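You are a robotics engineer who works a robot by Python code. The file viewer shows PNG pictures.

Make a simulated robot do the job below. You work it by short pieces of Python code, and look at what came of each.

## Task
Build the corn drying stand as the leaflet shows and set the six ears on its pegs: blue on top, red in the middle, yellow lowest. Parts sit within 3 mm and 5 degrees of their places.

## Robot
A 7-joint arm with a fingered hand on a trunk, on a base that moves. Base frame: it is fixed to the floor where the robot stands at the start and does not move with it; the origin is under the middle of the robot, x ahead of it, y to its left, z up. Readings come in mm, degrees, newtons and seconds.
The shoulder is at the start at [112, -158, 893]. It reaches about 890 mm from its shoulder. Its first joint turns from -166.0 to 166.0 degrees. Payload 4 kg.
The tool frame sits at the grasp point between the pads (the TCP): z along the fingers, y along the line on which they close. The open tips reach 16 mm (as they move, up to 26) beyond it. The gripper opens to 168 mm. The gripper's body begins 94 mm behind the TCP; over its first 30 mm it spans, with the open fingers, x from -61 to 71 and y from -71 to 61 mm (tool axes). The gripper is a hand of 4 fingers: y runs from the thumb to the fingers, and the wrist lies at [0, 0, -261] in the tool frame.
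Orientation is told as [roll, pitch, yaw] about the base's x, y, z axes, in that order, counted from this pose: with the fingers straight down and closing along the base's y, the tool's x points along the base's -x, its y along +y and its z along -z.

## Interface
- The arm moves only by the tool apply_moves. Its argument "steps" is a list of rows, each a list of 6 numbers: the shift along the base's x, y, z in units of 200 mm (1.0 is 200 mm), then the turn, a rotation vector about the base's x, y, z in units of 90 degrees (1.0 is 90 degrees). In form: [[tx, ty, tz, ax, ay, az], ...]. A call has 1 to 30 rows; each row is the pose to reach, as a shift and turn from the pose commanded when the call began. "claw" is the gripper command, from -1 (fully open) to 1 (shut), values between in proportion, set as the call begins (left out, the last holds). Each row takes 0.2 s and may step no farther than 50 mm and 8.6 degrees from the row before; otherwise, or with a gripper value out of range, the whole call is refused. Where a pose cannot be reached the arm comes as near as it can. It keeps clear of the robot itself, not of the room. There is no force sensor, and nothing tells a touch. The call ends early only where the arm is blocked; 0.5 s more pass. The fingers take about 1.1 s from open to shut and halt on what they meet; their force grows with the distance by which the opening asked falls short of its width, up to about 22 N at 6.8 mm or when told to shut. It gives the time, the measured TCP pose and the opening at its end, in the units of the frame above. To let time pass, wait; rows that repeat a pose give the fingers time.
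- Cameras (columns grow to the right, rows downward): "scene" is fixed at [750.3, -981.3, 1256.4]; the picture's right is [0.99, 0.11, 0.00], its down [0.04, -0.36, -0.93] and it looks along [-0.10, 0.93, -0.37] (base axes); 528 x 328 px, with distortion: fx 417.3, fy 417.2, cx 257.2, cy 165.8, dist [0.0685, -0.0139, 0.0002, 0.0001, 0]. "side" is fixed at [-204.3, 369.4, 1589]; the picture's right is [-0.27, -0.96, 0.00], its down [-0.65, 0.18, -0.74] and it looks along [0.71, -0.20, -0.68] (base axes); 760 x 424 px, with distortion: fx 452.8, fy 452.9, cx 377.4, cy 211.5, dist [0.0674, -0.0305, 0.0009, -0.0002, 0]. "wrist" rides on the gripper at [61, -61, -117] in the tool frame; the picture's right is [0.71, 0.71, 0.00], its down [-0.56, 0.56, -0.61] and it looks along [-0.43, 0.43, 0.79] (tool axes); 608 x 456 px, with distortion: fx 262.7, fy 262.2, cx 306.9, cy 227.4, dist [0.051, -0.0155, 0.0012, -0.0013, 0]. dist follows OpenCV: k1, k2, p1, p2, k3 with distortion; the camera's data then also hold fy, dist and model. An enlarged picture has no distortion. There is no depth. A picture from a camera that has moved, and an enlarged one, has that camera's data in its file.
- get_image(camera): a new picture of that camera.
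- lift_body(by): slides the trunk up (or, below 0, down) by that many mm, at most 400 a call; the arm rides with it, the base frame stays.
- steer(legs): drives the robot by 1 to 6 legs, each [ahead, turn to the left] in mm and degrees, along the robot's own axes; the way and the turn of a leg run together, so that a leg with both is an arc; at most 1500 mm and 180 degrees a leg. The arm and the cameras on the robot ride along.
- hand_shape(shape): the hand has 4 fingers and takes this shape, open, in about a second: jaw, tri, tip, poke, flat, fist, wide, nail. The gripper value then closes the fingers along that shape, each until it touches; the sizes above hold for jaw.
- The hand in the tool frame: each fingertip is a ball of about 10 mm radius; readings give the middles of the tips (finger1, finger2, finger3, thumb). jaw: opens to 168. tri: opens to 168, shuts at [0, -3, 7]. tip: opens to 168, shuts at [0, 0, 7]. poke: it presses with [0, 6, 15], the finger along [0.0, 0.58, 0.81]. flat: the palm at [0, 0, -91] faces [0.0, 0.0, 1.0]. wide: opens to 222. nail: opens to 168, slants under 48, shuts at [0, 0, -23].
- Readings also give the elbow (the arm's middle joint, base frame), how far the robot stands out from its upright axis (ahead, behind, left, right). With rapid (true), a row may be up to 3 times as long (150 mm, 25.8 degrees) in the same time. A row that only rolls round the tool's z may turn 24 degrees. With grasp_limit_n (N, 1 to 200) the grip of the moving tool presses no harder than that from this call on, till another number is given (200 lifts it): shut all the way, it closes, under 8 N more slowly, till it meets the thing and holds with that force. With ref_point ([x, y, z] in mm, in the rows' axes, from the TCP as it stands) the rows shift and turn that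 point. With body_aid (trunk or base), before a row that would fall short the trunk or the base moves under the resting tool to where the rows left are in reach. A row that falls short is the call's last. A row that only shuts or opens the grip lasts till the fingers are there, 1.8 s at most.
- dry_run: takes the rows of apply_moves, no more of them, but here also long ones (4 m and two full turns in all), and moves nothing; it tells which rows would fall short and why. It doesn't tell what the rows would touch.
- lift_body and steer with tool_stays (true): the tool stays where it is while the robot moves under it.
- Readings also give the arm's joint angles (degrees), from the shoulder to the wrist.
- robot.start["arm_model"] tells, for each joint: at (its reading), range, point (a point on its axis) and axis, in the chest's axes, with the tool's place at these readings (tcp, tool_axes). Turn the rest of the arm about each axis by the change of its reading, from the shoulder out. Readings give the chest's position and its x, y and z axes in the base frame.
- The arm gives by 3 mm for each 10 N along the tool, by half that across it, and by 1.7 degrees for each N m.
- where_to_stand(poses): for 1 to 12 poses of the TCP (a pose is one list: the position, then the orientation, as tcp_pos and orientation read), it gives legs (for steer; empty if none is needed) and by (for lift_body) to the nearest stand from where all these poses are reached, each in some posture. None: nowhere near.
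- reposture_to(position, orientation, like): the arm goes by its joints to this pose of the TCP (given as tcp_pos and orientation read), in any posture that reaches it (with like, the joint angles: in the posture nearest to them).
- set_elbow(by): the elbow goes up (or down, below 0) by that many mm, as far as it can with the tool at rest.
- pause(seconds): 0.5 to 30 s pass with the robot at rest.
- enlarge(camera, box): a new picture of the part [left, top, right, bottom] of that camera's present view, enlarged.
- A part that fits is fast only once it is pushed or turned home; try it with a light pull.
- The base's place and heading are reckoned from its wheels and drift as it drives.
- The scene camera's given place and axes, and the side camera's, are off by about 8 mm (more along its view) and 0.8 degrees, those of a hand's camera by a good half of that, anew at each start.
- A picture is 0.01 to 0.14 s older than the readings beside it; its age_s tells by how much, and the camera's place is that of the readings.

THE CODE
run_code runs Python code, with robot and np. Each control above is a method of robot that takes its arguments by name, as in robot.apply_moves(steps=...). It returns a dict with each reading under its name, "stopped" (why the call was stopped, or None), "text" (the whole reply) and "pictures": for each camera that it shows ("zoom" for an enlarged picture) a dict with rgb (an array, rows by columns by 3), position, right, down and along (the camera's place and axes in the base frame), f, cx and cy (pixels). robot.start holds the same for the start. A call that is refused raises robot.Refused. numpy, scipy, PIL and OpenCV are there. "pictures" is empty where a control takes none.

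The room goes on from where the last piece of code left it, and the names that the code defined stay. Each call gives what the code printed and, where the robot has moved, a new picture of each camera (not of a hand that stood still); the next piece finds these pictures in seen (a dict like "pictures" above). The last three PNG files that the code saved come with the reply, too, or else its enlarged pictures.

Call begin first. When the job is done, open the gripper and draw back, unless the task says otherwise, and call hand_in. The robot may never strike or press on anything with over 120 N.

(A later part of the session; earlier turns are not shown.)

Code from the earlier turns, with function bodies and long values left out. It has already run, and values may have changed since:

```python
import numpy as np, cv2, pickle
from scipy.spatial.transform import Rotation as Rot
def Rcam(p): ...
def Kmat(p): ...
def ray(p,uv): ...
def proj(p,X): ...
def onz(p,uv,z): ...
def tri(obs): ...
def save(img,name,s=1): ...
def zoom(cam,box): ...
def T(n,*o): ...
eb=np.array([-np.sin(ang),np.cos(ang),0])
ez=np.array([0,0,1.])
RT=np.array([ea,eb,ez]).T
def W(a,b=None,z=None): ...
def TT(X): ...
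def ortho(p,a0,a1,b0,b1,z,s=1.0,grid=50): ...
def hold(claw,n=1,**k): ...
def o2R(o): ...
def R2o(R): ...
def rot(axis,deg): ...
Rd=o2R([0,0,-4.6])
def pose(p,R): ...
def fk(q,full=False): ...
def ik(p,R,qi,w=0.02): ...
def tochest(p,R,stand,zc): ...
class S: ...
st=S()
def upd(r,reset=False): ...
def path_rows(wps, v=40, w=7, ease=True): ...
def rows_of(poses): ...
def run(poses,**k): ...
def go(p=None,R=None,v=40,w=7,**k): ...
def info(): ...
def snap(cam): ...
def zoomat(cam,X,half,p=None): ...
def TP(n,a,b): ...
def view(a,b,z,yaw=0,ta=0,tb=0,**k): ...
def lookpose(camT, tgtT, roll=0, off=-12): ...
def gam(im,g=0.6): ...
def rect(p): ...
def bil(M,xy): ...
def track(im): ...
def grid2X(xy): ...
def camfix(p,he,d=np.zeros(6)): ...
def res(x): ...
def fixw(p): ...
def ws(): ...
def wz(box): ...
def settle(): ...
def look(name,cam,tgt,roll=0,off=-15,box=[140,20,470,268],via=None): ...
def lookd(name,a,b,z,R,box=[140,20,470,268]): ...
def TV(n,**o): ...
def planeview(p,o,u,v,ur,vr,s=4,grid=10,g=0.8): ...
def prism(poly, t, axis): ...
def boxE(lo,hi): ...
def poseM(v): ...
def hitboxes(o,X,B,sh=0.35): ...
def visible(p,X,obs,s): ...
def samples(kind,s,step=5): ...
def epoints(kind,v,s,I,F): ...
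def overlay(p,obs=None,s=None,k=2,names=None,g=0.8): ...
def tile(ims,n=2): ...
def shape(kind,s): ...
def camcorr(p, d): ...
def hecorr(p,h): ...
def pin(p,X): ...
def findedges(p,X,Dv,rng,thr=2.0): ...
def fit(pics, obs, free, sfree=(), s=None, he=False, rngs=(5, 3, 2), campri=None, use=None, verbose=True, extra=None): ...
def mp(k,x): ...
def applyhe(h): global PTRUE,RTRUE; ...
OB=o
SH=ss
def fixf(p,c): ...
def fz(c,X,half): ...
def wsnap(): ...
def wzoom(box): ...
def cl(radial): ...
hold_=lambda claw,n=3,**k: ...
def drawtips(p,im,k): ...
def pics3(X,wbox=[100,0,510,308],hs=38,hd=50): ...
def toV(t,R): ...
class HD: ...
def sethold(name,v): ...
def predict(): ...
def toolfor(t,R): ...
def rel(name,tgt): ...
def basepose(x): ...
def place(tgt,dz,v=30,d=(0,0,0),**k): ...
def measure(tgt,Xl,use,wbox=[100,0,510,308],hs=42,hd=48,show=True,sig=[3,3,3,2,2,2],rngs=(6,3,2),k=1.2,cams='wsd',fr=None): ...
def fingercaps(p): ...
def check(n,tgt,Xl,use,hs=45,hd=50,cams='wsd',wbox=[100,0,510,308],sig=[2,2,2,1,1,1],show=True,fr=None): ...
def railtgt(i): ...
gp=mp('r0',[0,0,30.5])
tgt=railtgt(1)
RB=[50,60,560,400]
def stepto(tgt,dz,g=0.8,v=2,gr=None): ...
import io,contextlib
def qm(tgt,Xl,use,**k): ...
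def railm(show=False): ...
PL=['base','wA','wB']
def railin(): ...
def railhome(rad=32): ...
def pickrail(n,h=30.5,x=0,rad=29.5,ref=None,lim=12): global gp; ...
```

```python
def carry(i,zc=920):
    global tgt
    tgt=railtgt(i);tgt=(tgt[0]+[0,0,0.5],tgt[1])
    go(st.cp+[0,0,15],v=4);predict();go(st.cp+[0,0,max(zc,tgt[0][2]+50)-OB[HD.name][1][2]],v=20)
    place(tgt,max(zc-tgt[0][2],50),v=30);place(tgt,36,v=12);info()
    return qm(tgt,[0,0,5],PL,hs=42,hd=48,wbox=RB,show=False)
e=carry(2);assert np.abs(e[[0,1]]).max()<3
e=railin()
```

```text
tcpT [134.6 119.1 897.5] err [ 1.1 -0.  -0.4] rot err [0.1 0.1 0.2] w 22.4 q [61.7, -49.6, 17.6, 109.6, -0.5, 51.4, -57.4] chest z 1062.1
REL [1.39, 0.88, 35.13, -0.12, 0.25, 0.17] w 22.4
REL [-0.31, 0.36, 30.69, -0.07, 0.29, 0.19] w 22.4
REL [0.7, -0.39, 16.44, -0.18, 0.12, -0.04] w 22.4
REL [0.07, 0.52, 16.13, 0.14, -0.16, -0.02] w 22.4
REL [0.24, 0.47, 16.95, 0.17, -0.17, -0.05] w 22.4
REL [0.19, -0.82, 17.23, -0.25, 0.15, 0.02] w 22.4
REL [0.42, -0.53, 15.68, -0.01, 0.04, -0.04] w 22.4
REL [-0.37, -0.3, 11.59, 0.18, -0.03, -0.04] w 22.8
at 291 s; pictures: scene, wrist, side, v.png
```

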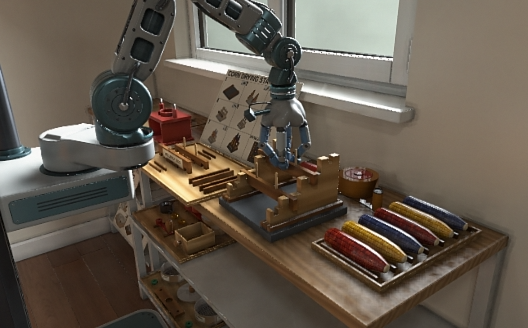

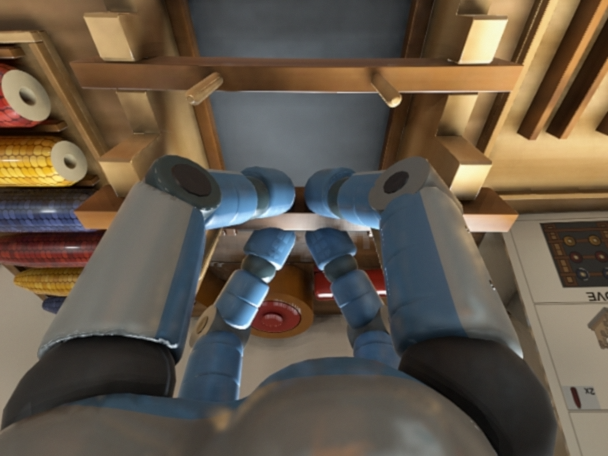

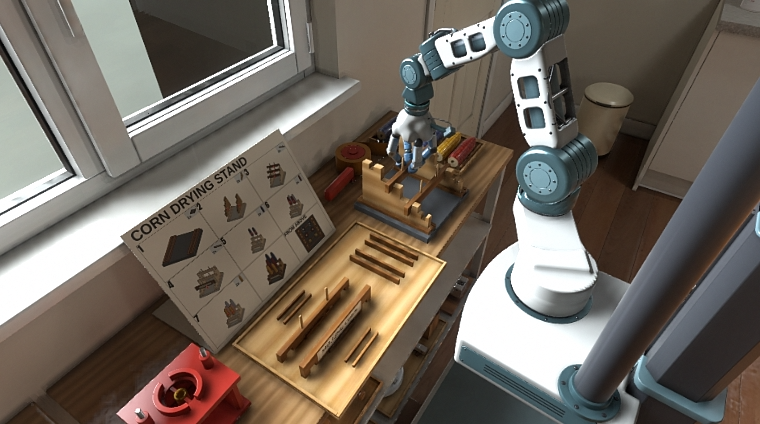

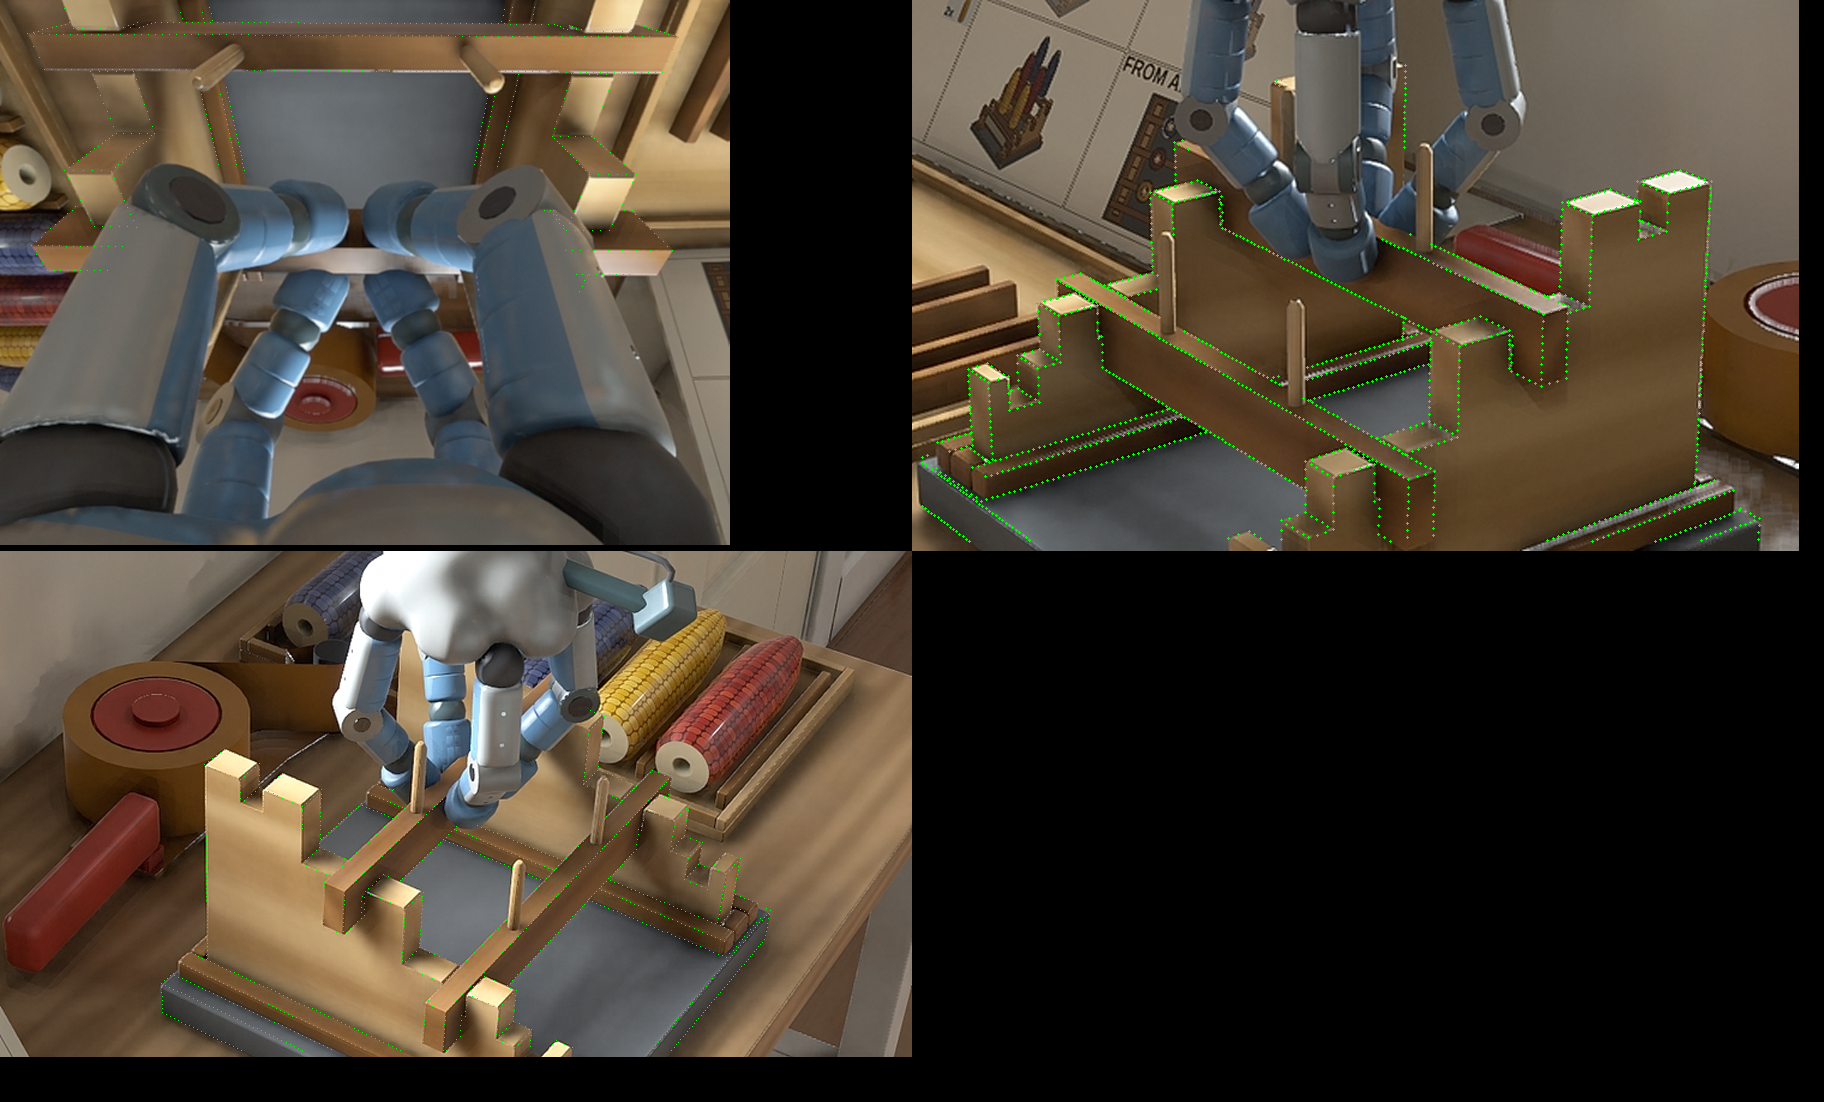

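```python
P=railhome()
import shutil;shutil.copy('v.png','v0.png')
P=pickrail('r2',ref='sg')
```

```text
REL [-0.36, -0.2, 4.22, 0.2, -0.03, -0.14] w 22.5
REL [-0.39, 0.22, 0.13, -0.26, 0.02, -0.15] w 22.5
r3 [133.91, 120.52, 832.71, -0.45, 0.02, -0.91] sd [0.3, 0.19, 0.22, 0.43, 0.13, 0.1] n 164 med 0.17
 cam 0 [0.5, -0.04, -0.51, 0.0, -0.04, -0.0]
 cam scene [-0.09, 0.06, 0.02, 0.0, -0.0, 0.01]
 cam side [0.13, -0.11, -0.08, -0.0, -0.0, -0.0]
REL [-0.49, 0.14, 0.15, -0.45, 0.02, -0.06]
tcpT [-328.7   76.7  832.4] err [ 0.7  0.5 -0.1] rot err [ 0.1 -0.2 -0.1] w 39.2 q [18.9, -71.0, 27.5, 109.9, 0.3, 42.6, 4.7] chest z 1062.7
[[29.1, 0.1, 6.9], [-0.3, 29.6, 6.6], [-29.0, 0.6, 6.7], [-0.3, -29.9, 7.0]]
tcpT [-329.2   77.9  789.3] err [ 0.2  1.7 -0.2] rot err [ 0.  -0.1 -0.1] w 39.2 q [18.4, -70.4, 33.9, 110.4, 0.3, 35.7, 4.7] chest z 1062.7
 cam 0 [-0.2, 0.52, -0.32, 0.01, -0.01, 0.03]
true-cmd [ 0.3  1.8 -0.7]
tcpT [-327.9   76.3  777.7] err [ 1.4  1.2 -0.3] rot err [ 0.  -0.1 -0.1] w 39.2 q [18.3, -70.5, 35.4, 110.8, 0.3, 33.9, 4.9] chest z 1062.7
[[16.3, -0.1, 6.8], [-0.2, 18.5, 6.5], [-18.9, -0.2, 5.9], [-0.1, -17.6, 6.0]]
radial 17.825682513781878
r2 [-329.19, 76.46, 752.37, -0.49, 0.12, 1.38] sd [0.35, 0.35, 0.41, 0.59, 0.13, 0.09] n 135 med 0.21
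sg [-328.41, 15.82, 746.89, -0.43, 0.03, 0.88] sd [0.38, 0.31, 0.44, 0.21, 0.13, 0.06] n 214 med 0.2
 cam 0 [0.26, 0.45, -0.16, -0.0, -0.0, 0.04]
 cam scene [-0.09, -0.01, 0.04, 0.0, 0.0, 0.01]
 cam side [0.01, -0.12, 0.01, -0.01, -0.0, -0.01]
REL [-462.76, 9.27, -44.63, -0.49, 0.11, 2.23]
at 316 s; pictures: scene, wrist, side, v0.png, v.png
```

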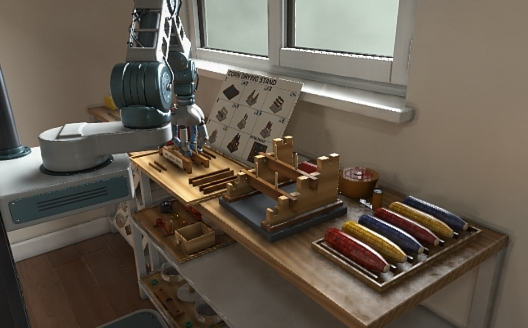

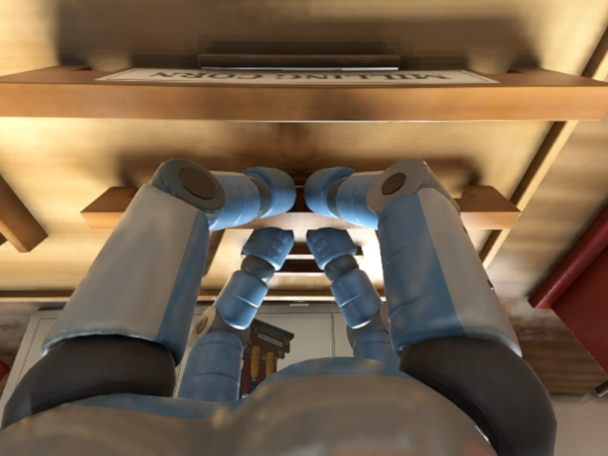

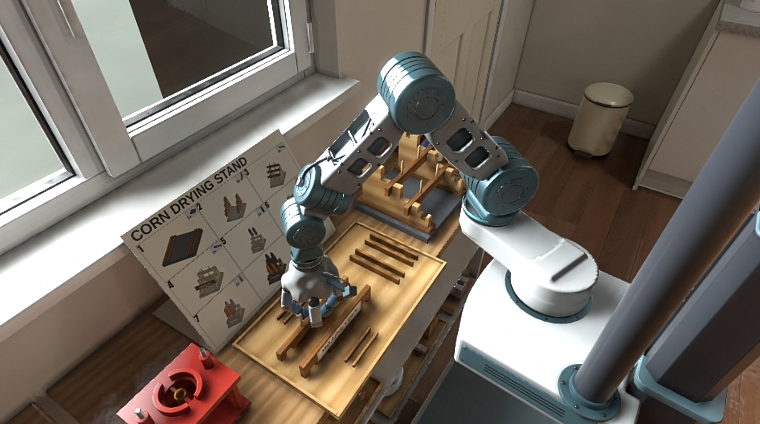

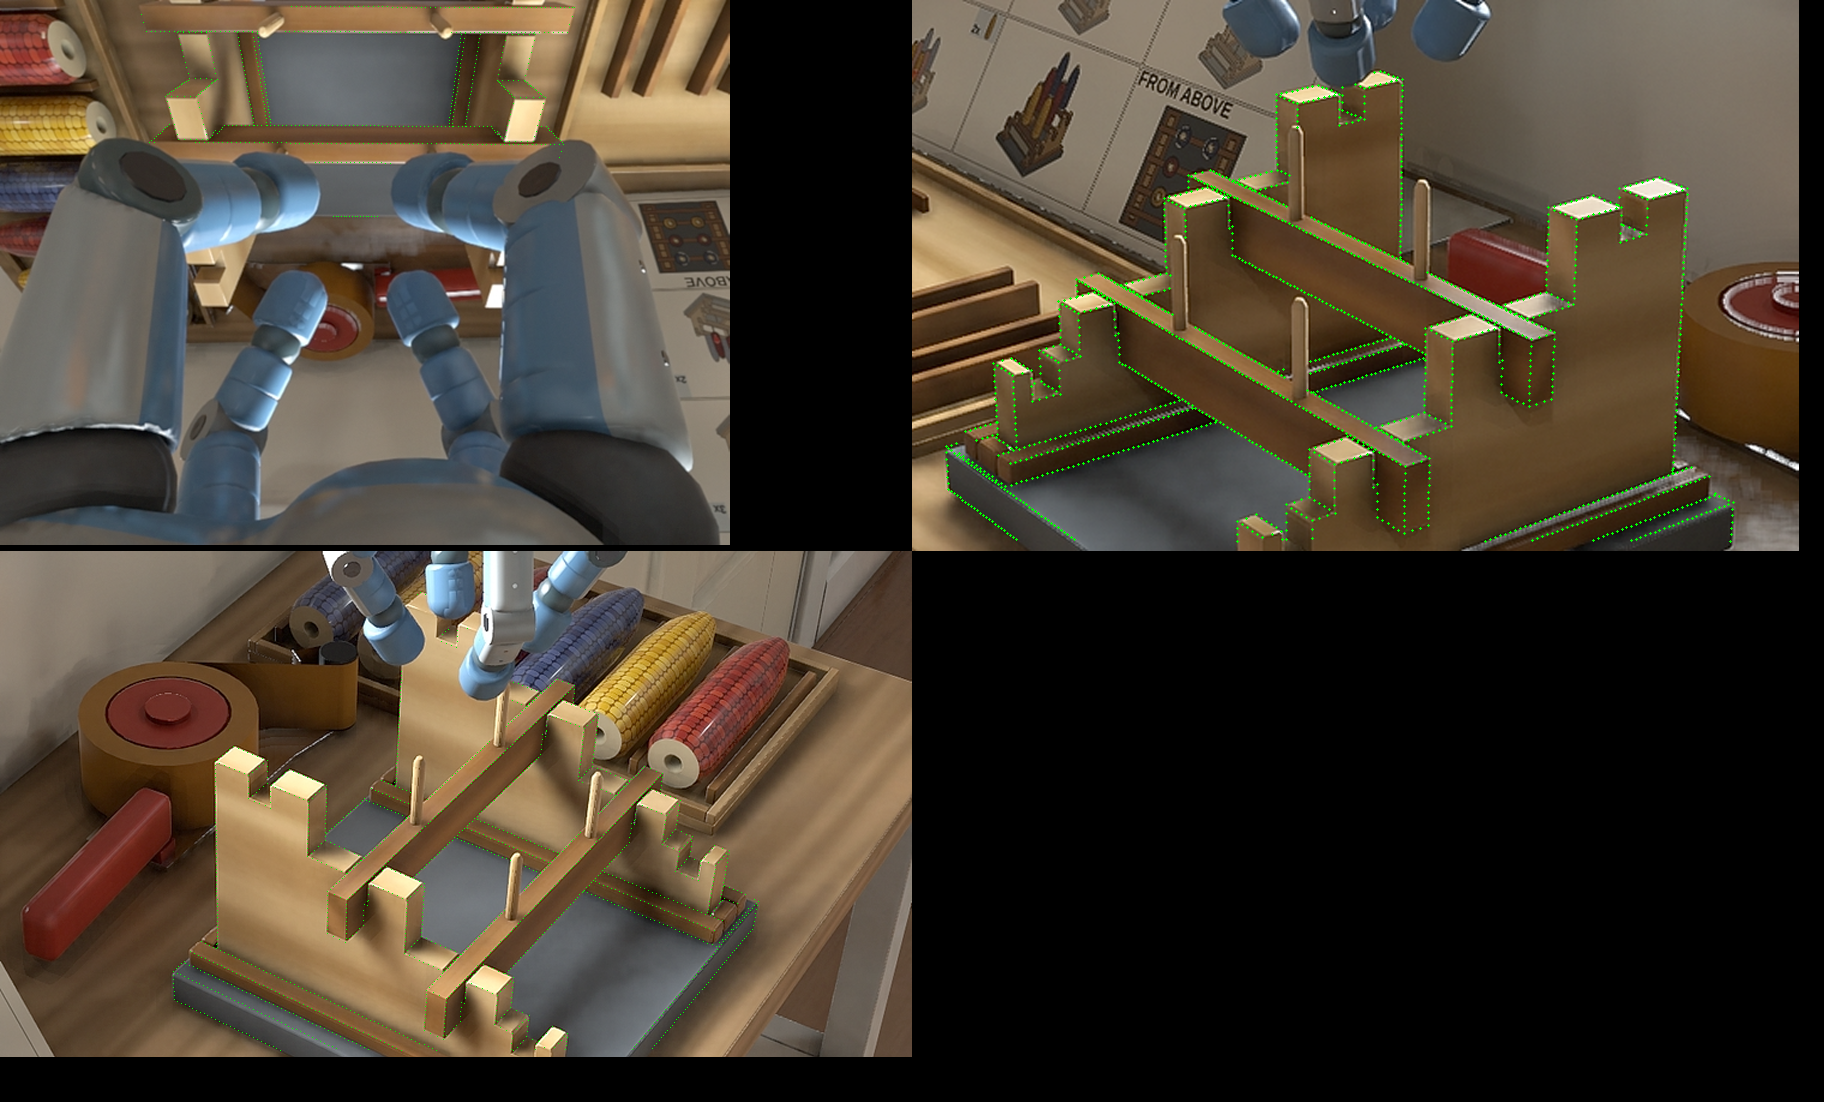

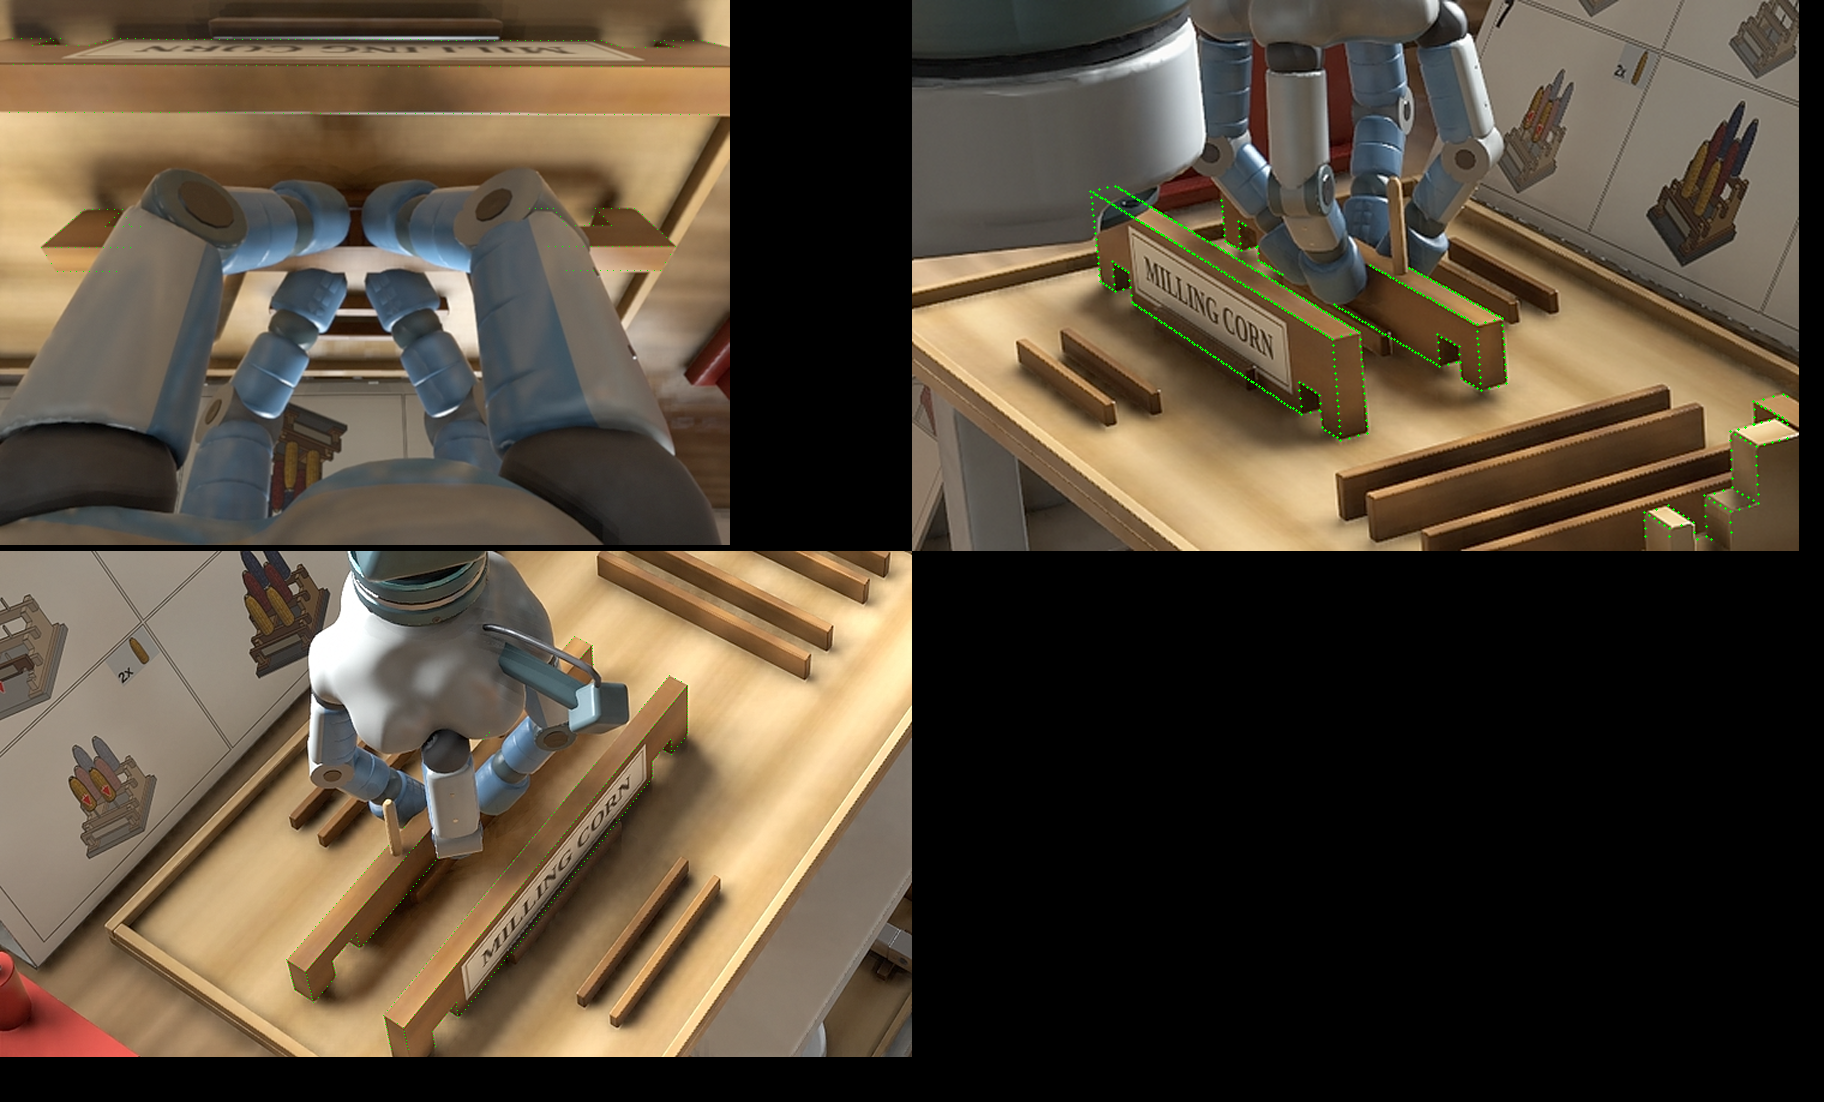

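```python
e=carry(3,zc=930);assert np.abs(e[[0,1]]).max()<3
e=railin()
if e[2]<12.3 and abs(e[4])<0.6: P=railhome()
```

```text
tcpT [137.2 179.  933.6] err [ 2.1  0.1 -0.7] rot err [ 0.1 -0.4 -0.1] w 18.8 q [53.0, -40.7, 23.0, 93.6, 0.7, 62.7, -57.9] chest z 1063.6
REL [1.53, 1.09, 36.07, 0.34, -0.37, 0.04] w 18.8
REL [-0.1, 0.62, 30.35, 0.01, -0.12, 0.02] w 18.5
REL [-1.13, -0.11, 16.81, 0.37, 0.31, -0.02] w 18.5
REL [-0.36, -0.93, 16.45, -0.16, 0.17, 0.03] w 18.5
REL [-0.22, 0.64, 16.27, 0.2, -0.31, -0.07] w 18.6
REL [0.73, -0.2, 16.15, -0.38, -0.56, -0.08] w 19.8
REL [-0.11, -0.76, 16.51, -0.09, -0.11, -0.05] w 19.8
REL [0.04, -0.22, 11.81, 0.07, 0.42, -0.02] w 20.6
REL [0.19, 0.39, 4.17, 0.1, 0.34, -0.08] w 20.2
REL [0.02, -0.21, 0.01, -0.34, 0.05, -0.09] w 20.2
r2 [135.29, 180.19, 867.69, -0.65, 0.02, -0.86] sd [0.35, 0.21, 0.21, 0.48, 0.14, 0.12] n 160 med 0.23
 cam 0 [1.06, 0.05, 0.01, 0.01, -0.1, -0.02]
 cam scene [-0.05, 0.03, 0.04, 0.0, -0.01, 0.0]
 cam side [0.1, -0.13, -0.07, -0.0, 0.0, -0.0]
REL [-0.12, -0.27, 0.03, -0.65, 0.01, -0.01]
at 349 s; pictures: scene, wrist, side, v.png
```

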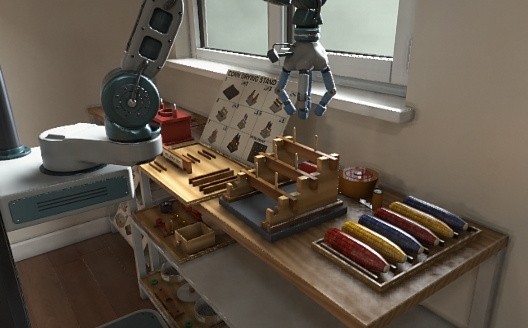

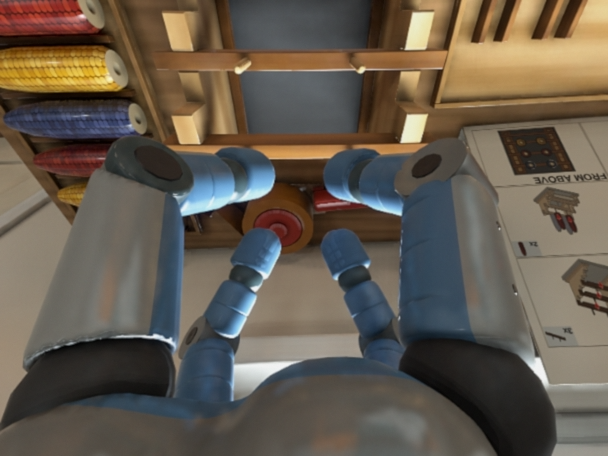

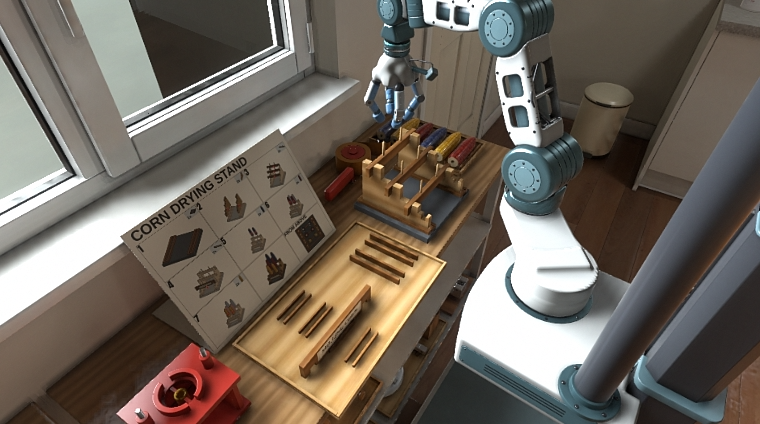

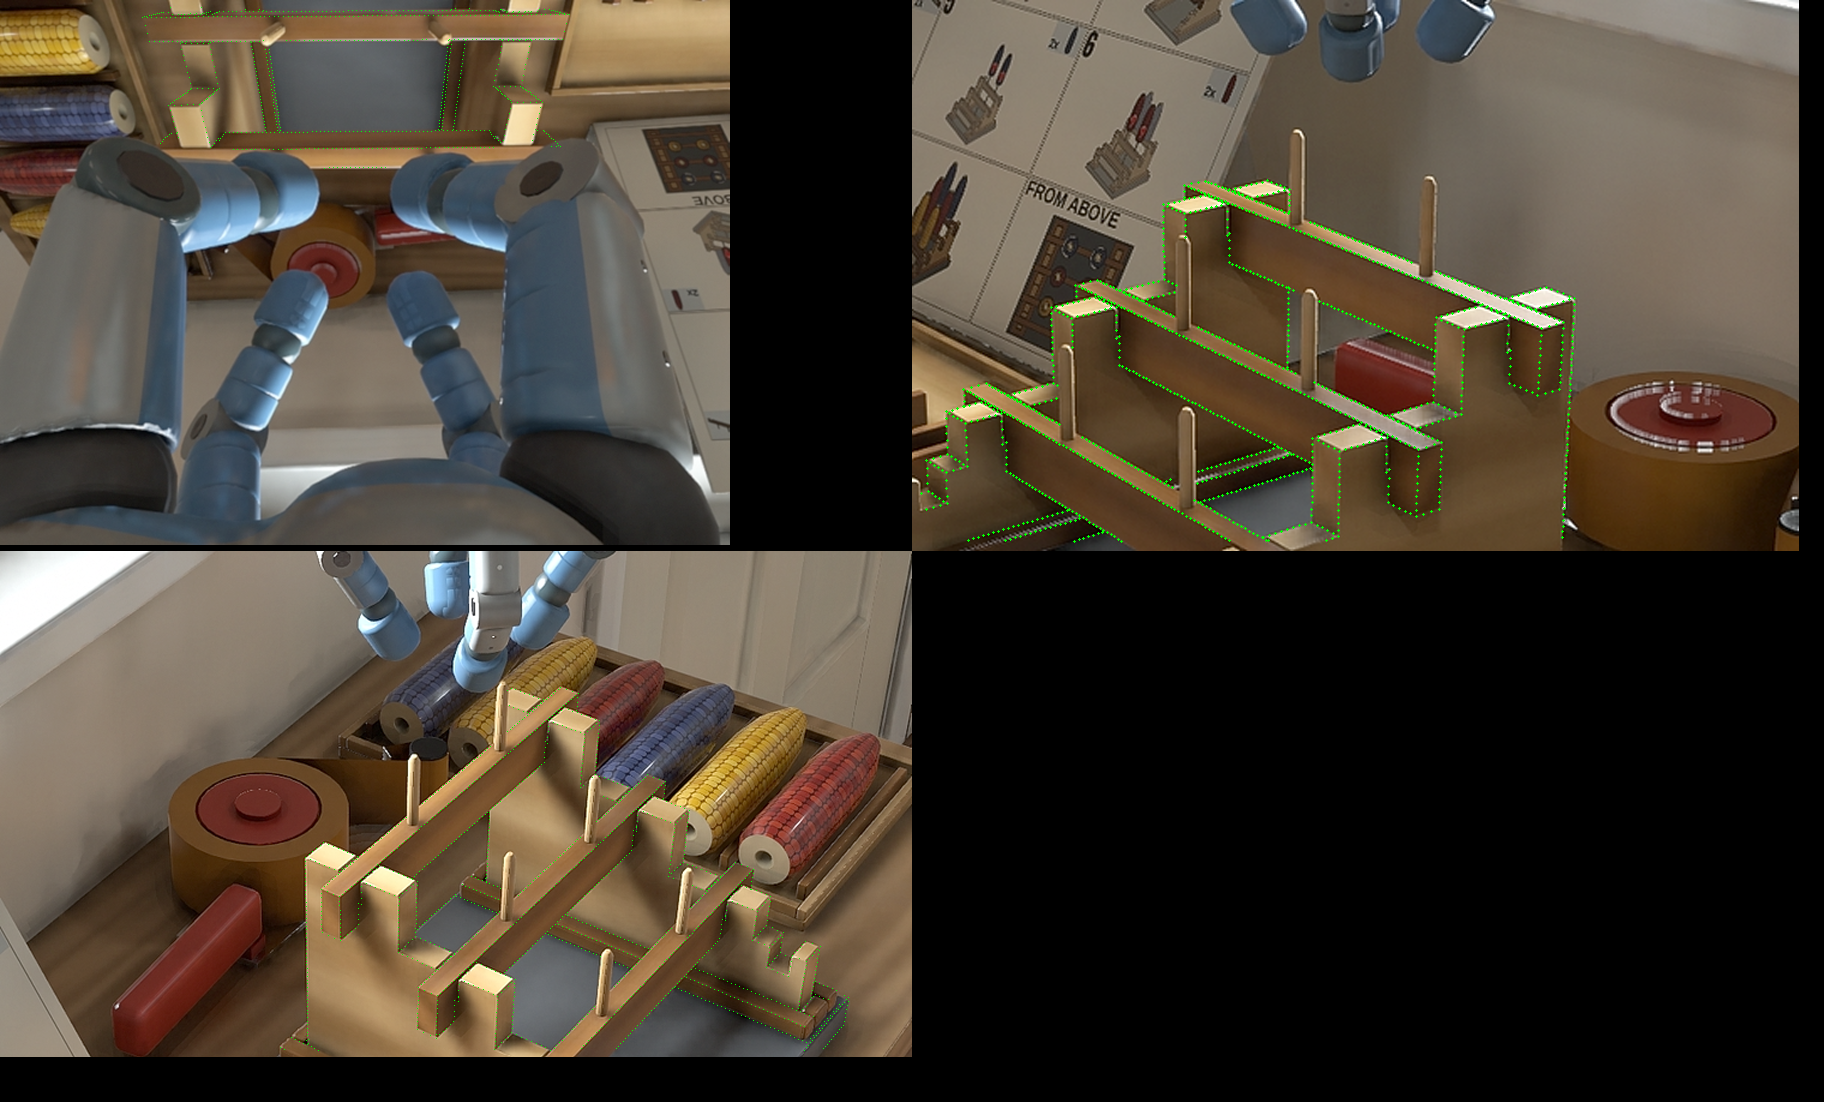

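```python
def pk(s_,d_): 
    X,e=tri([(P[1],(np.array(s_)-[912,0]+.5)/1.68-.5),(P[2],(np.array(d_)-[0,551]+.5)/1.2-.5)]);return X,e
for n,s_,d_ in [('r2',(1297,130),(414,755)),('r2',(1430,177),(502,682)),('r3',(1184,235),(510,852)),('r3',(1311,290),(596,776)),('r0',(1067,345),(608,950)),('r0',(1188,407),(688,869))]:
    X,e=pk(s_,d_);t,R=poseM(OB[n][1]);print(n,R.T@(X-t),e)
def fingerpts(radial,z=6.5):
    # sphere chain of one finger in (radial, tool z): list of (r,z,radius)
    b=np.array([40,-78.]);t=np.array([radial,z]);v=t-b;D=np.linalg.norm(v);v/=D;l1,l2=48,45.5
    x=min((D*D+l1*l1-l2*l2)/(2*D),l1);k=b+v*x+np.array([v[1],-v[0]])*np.sqrt(l1*l1-x*x)
    return [(*(b+(k-b)*f),12) for f in np.linspace(0,1,8)]+[(*(k+(t-k)*f),12 if f<0.85 else 10.5) for f in np.linspace(0,1,12)]
def handspheres(p,R,radial):
    Sx=[]
    for d in np.array([[1,0,0],[0,1,0],[-1,0,0],[0,-1,0]],float):
        for r,z,rr in fingerpts(radial): Sx.append([*(p+R@(d*r+[0,0,z])),rr])
    return np.array(Sx)
def clearance(Sx,names):
    out={}
    for n in names:
        t,R=poseM(OB[n][1]);B=shape(OB[n][0],SH)[1];X=(Sx[:,:3]-t)@R
        d=np.linalg.norm(np.maximum(0,np.maximum(B[None,:,0]-X[:,None],X[:,None]-B[None,:,1])),axis=-1)-Sx[:,3:]
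        out[n]=round(float(d.min()),1)
    return out
print(fingerpts(32)[7],fingerpts(18)[7])
tg=railtgt(0)
for x in (0,20,24,28,32,36):
    print(x,[(rad,min(clearance(handspheres(tg[0]+tg[1]@[x,0,43+dz],tg[1]@RT.T@Rd,rad),['r0','wA','wB']).items(),key=lambda kv:kv[1])) for rad in (18,27) for dz in (0,15,30)])
```

```text
r2 [-41.5  -0.5  69. ] [0.0, 0.0]
r2 [42.7  0.  68.8] [0.2, 0.2]
r3 [-41.3  -0.   69.1] [0.2, 0.2]
r3 [43.2 -0.4 68.7] [0.4, 0.4]
r0 [-41.4  -0.1  68.9] [0.5, 0.5]
r0 [42.4  0.1 68.9] [0.4, 0.4]
(np.float64(55.38312484853285), np.float64(-32.531775162269085), 12) (np.float64(44.8350232450591), np.float64(-30.24413595986627), 12)
0 [(18, ('r0', -2.4)), (18, ('r0', -2.3)), (18, ('r0', 4.8)), (27, ('r0', -9.0)), (27, ('r0', -8.6)), (27, ('r0', -0.9))]
20 [(18, ('r0', -0.1)), (18, ('r0', -0.1)), (18, ('r0', 2.7)), (27, ('r0', -0.7)), (27, ('r0', -0.1)), (27, ('r0', 0.3))]
24 [(18, ('r0', 2.7)), (18, ('r0', 2.8)), (18, ('r0', 4.1)), (27, ('r0', -0.7)), (27, ('r0', 2.7)), (27, ('r0', 2.8))]
28 [(18, ('r0', 4.1)), (18, ('r0', 5.6)), (18, ('r0', 6.1)), (27, ('r0', -0.7)), (27, ('r0', 5.5)), (27, ('r0', 5.6))]
32 [(18, ('r0', 4.1)), (18, ('r0', 8.4)), (18, ('r0', 8.5)), (27, ('r0', -0.7)), (27, ('r0', 5.8)), (27, ('r0', 8.4))]
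36 [(18, ('r0', 4.2)), (18, ('r0', 11.0)), (18, ('r0', 11.2)), (27, ('r0', -0.7)), (27, ('r0', 5.8)), (27, ('r0', 11.2))]
at 349 s; pictures: none, as the robot has not moved
```

```python
SH.update(pa=42,pH=41.4)
go(st.cp+[0,0,10]-eb*120,v=30)
P=pickrail('sg',h=43.5,x=32,rad=31,lim=14)
```

```text
tcpT [-296.2   16.8  845.6] err [0.1 0.2 0.2] rot err [-0.1 -0.2  0.1] w 41.8 q [18.0, -74.5, 14.8, 126.5, 0.0, 38.9, 9.0] chest z 1063.5
[[31.6, 0.0, 7.0], [0.4, 29.9, 6.0], [-31.7, 1.1, 7.0], [-0.2, -29.6, 6.5]]
tcpT [-296.    16.7  803.5] err [0.4 0.1 1.1] rot err [ 0.  -0.1  0.2] w 41.8 q [17.4, -74.0, 22.2, 127.6, 0.0, 30.4, 9.1] chest z 1063.5
 cam 0 [0.09, -0.21, -0.29, -0.0, -0.0, -0.0]
true-cmd [ 0.7 -0.5  1.5]
tcpT [-296.1   18.8  790.9] err [0.8 1.8 1.4] rot err [ 0.  -0.1  0.2] w 41.8 q [17.4, -73.7, 24.7, 127.6, 0.0, 27.9, 8.9] chest z 1063.5
[[17.9, -0.4, 5.5], [-0.5, 18.8, 5.8], [-18.9, 0.6, 6.4], [0.0, -16.5, 6.2]]
radial 18.03015947198826
sg [-329.88, 16.55, 752.53, -2.08, 0.45, 1.33] sd [0.42, 0.38, 0.5, 0.37, 0.15, 0.11] n 140 med 0.15
 cam 0 [0.15, 0.01, -0.04, -0.0, -0.01, -0.01]
 cam scene [-0.05, -0.01, 0.01, 0.0, 0.0, 0.0]
 cam side [-0.01, -0.01, -0.01, -0.0, 0.0, -0.0]
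REL [-462.57, -50.65, -44.46, -2.08, 0.44, 2.18]
at 365 s; pictures: scene, wrist, side, v.png
```

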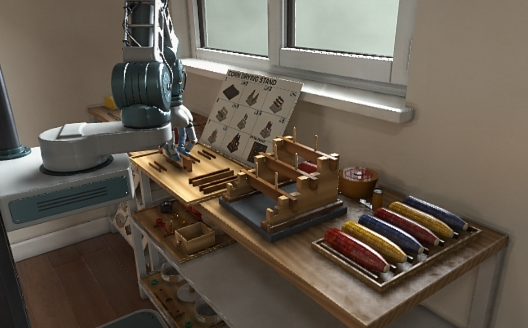

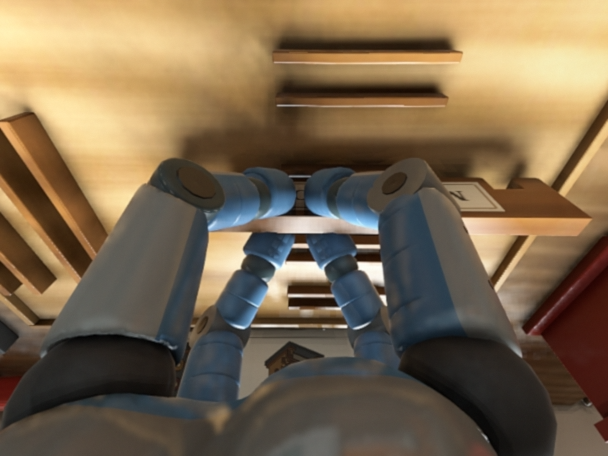

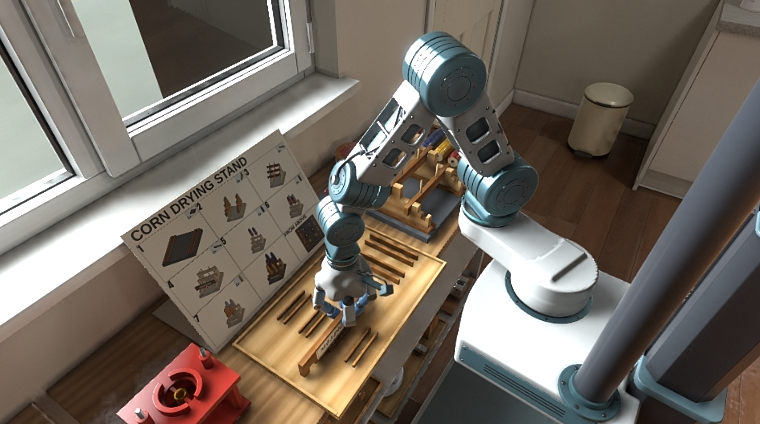

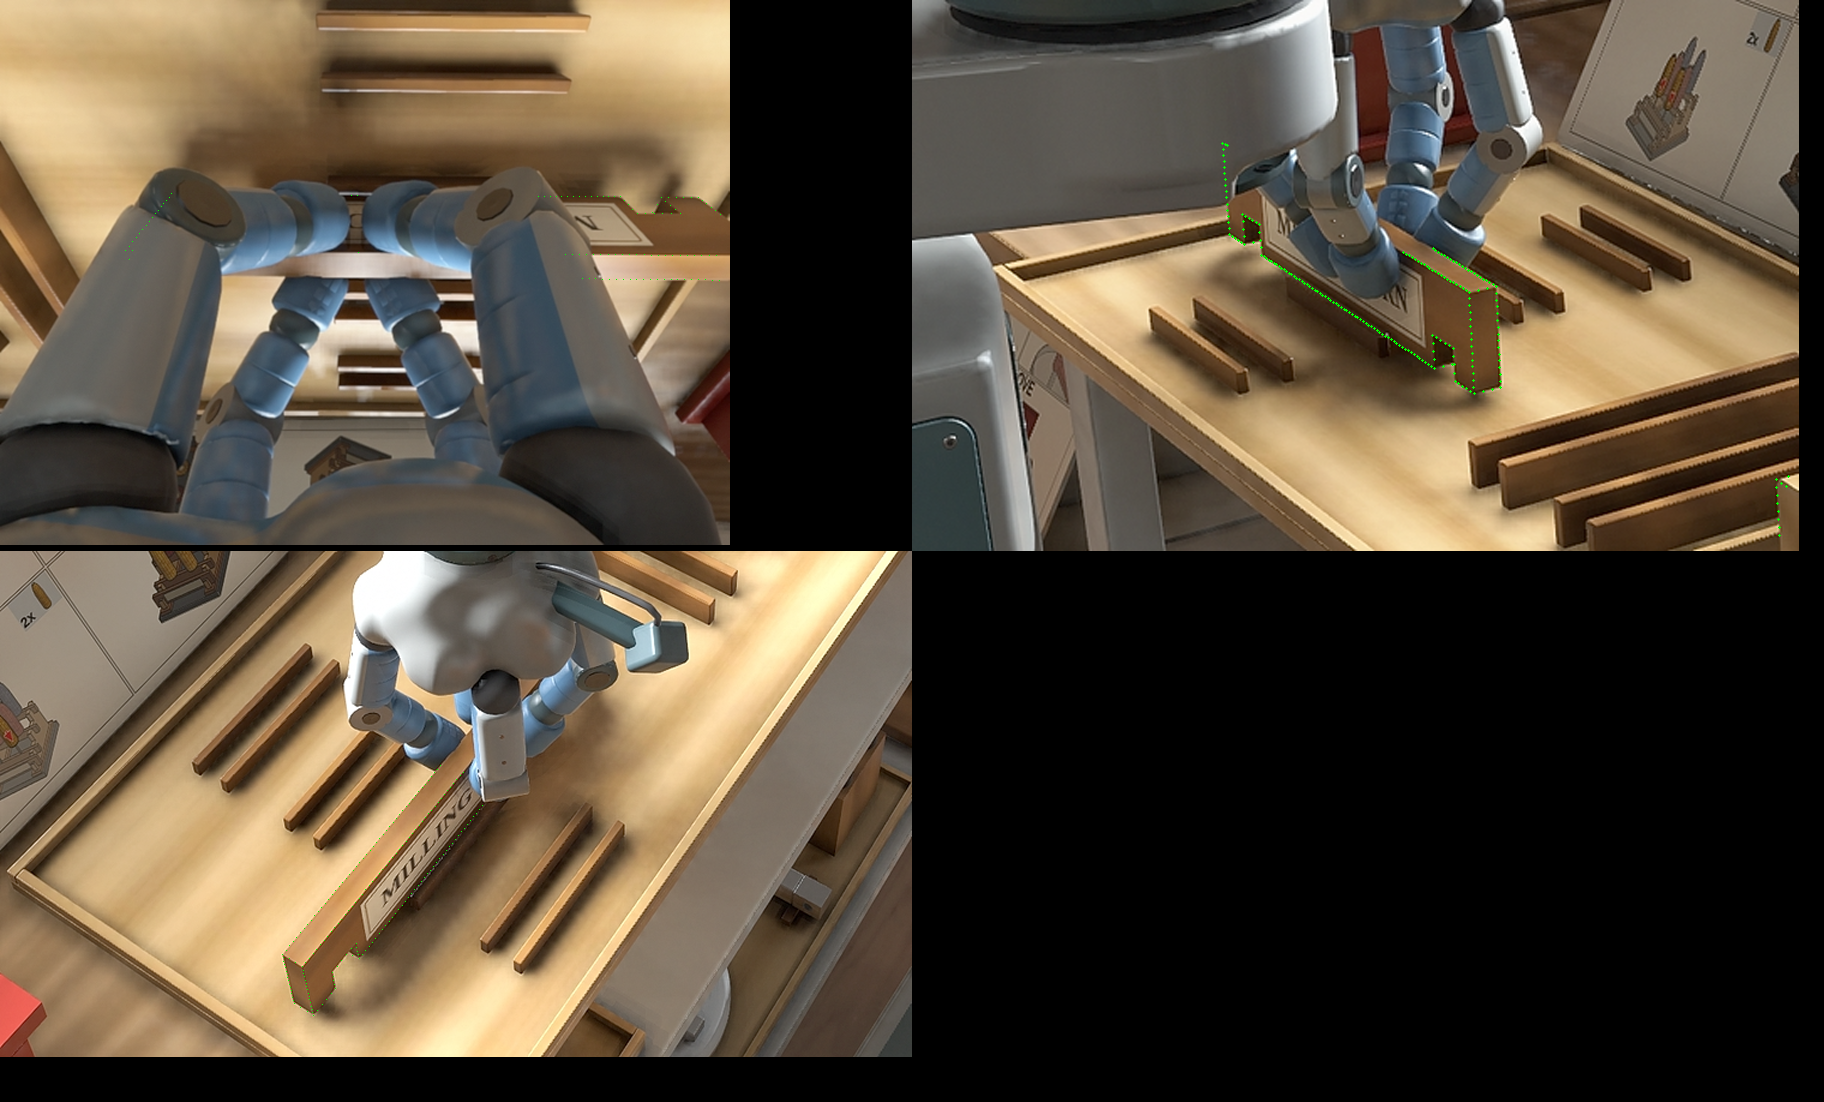

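```python
tgt=railtgt(0);tgt=(tgt[0]+[0,0,0.5],tgt[1])
go(st.cp+[0,0,15],v=4);predict();go(st.cp+[0,0,890-OB['sg'][1][2]],v=20)
place(tgt,890-tgt[0][2],v=30);place(tgt,65,v=12);info()
e=qm(tgt,[0,0,5],PL,hs=42,hd=48,wbox=RB,show=False)
stepto(tgt,38,g=1,v=6);e=railm(True)
print(clearance(handspheres(st.cp,st.cR,18),['r0','wA','wB']),clearance(handspheres(st.cp-[0,0,38],st.cR,18),['r0','wA','wB']))
```

```text
tcpT [166.6  15.9 885.3] err [ 1.3 -0.   0.6] rot err [-0.  -0.   0.3] w 19.4 q [70.2, -50.5, 5.4, 129.2, -0.2, 43.3, -64.9] chest z 1063.4
REL [0.92, 0.61, 65.97, 0.67, 0.27, 0.11] w 19.4
REL [0.44, 0.92, 37.5, 0.32, -0.6, -0.25] w 20.2
{'r0': 10.2, 'wA': 35.6, 'wB': 84.3} {'r0': 5.7, 'wA': 16.4, 'wB': 73.4}
at 379 s; pictures: scene, wrist, side, v.png
```

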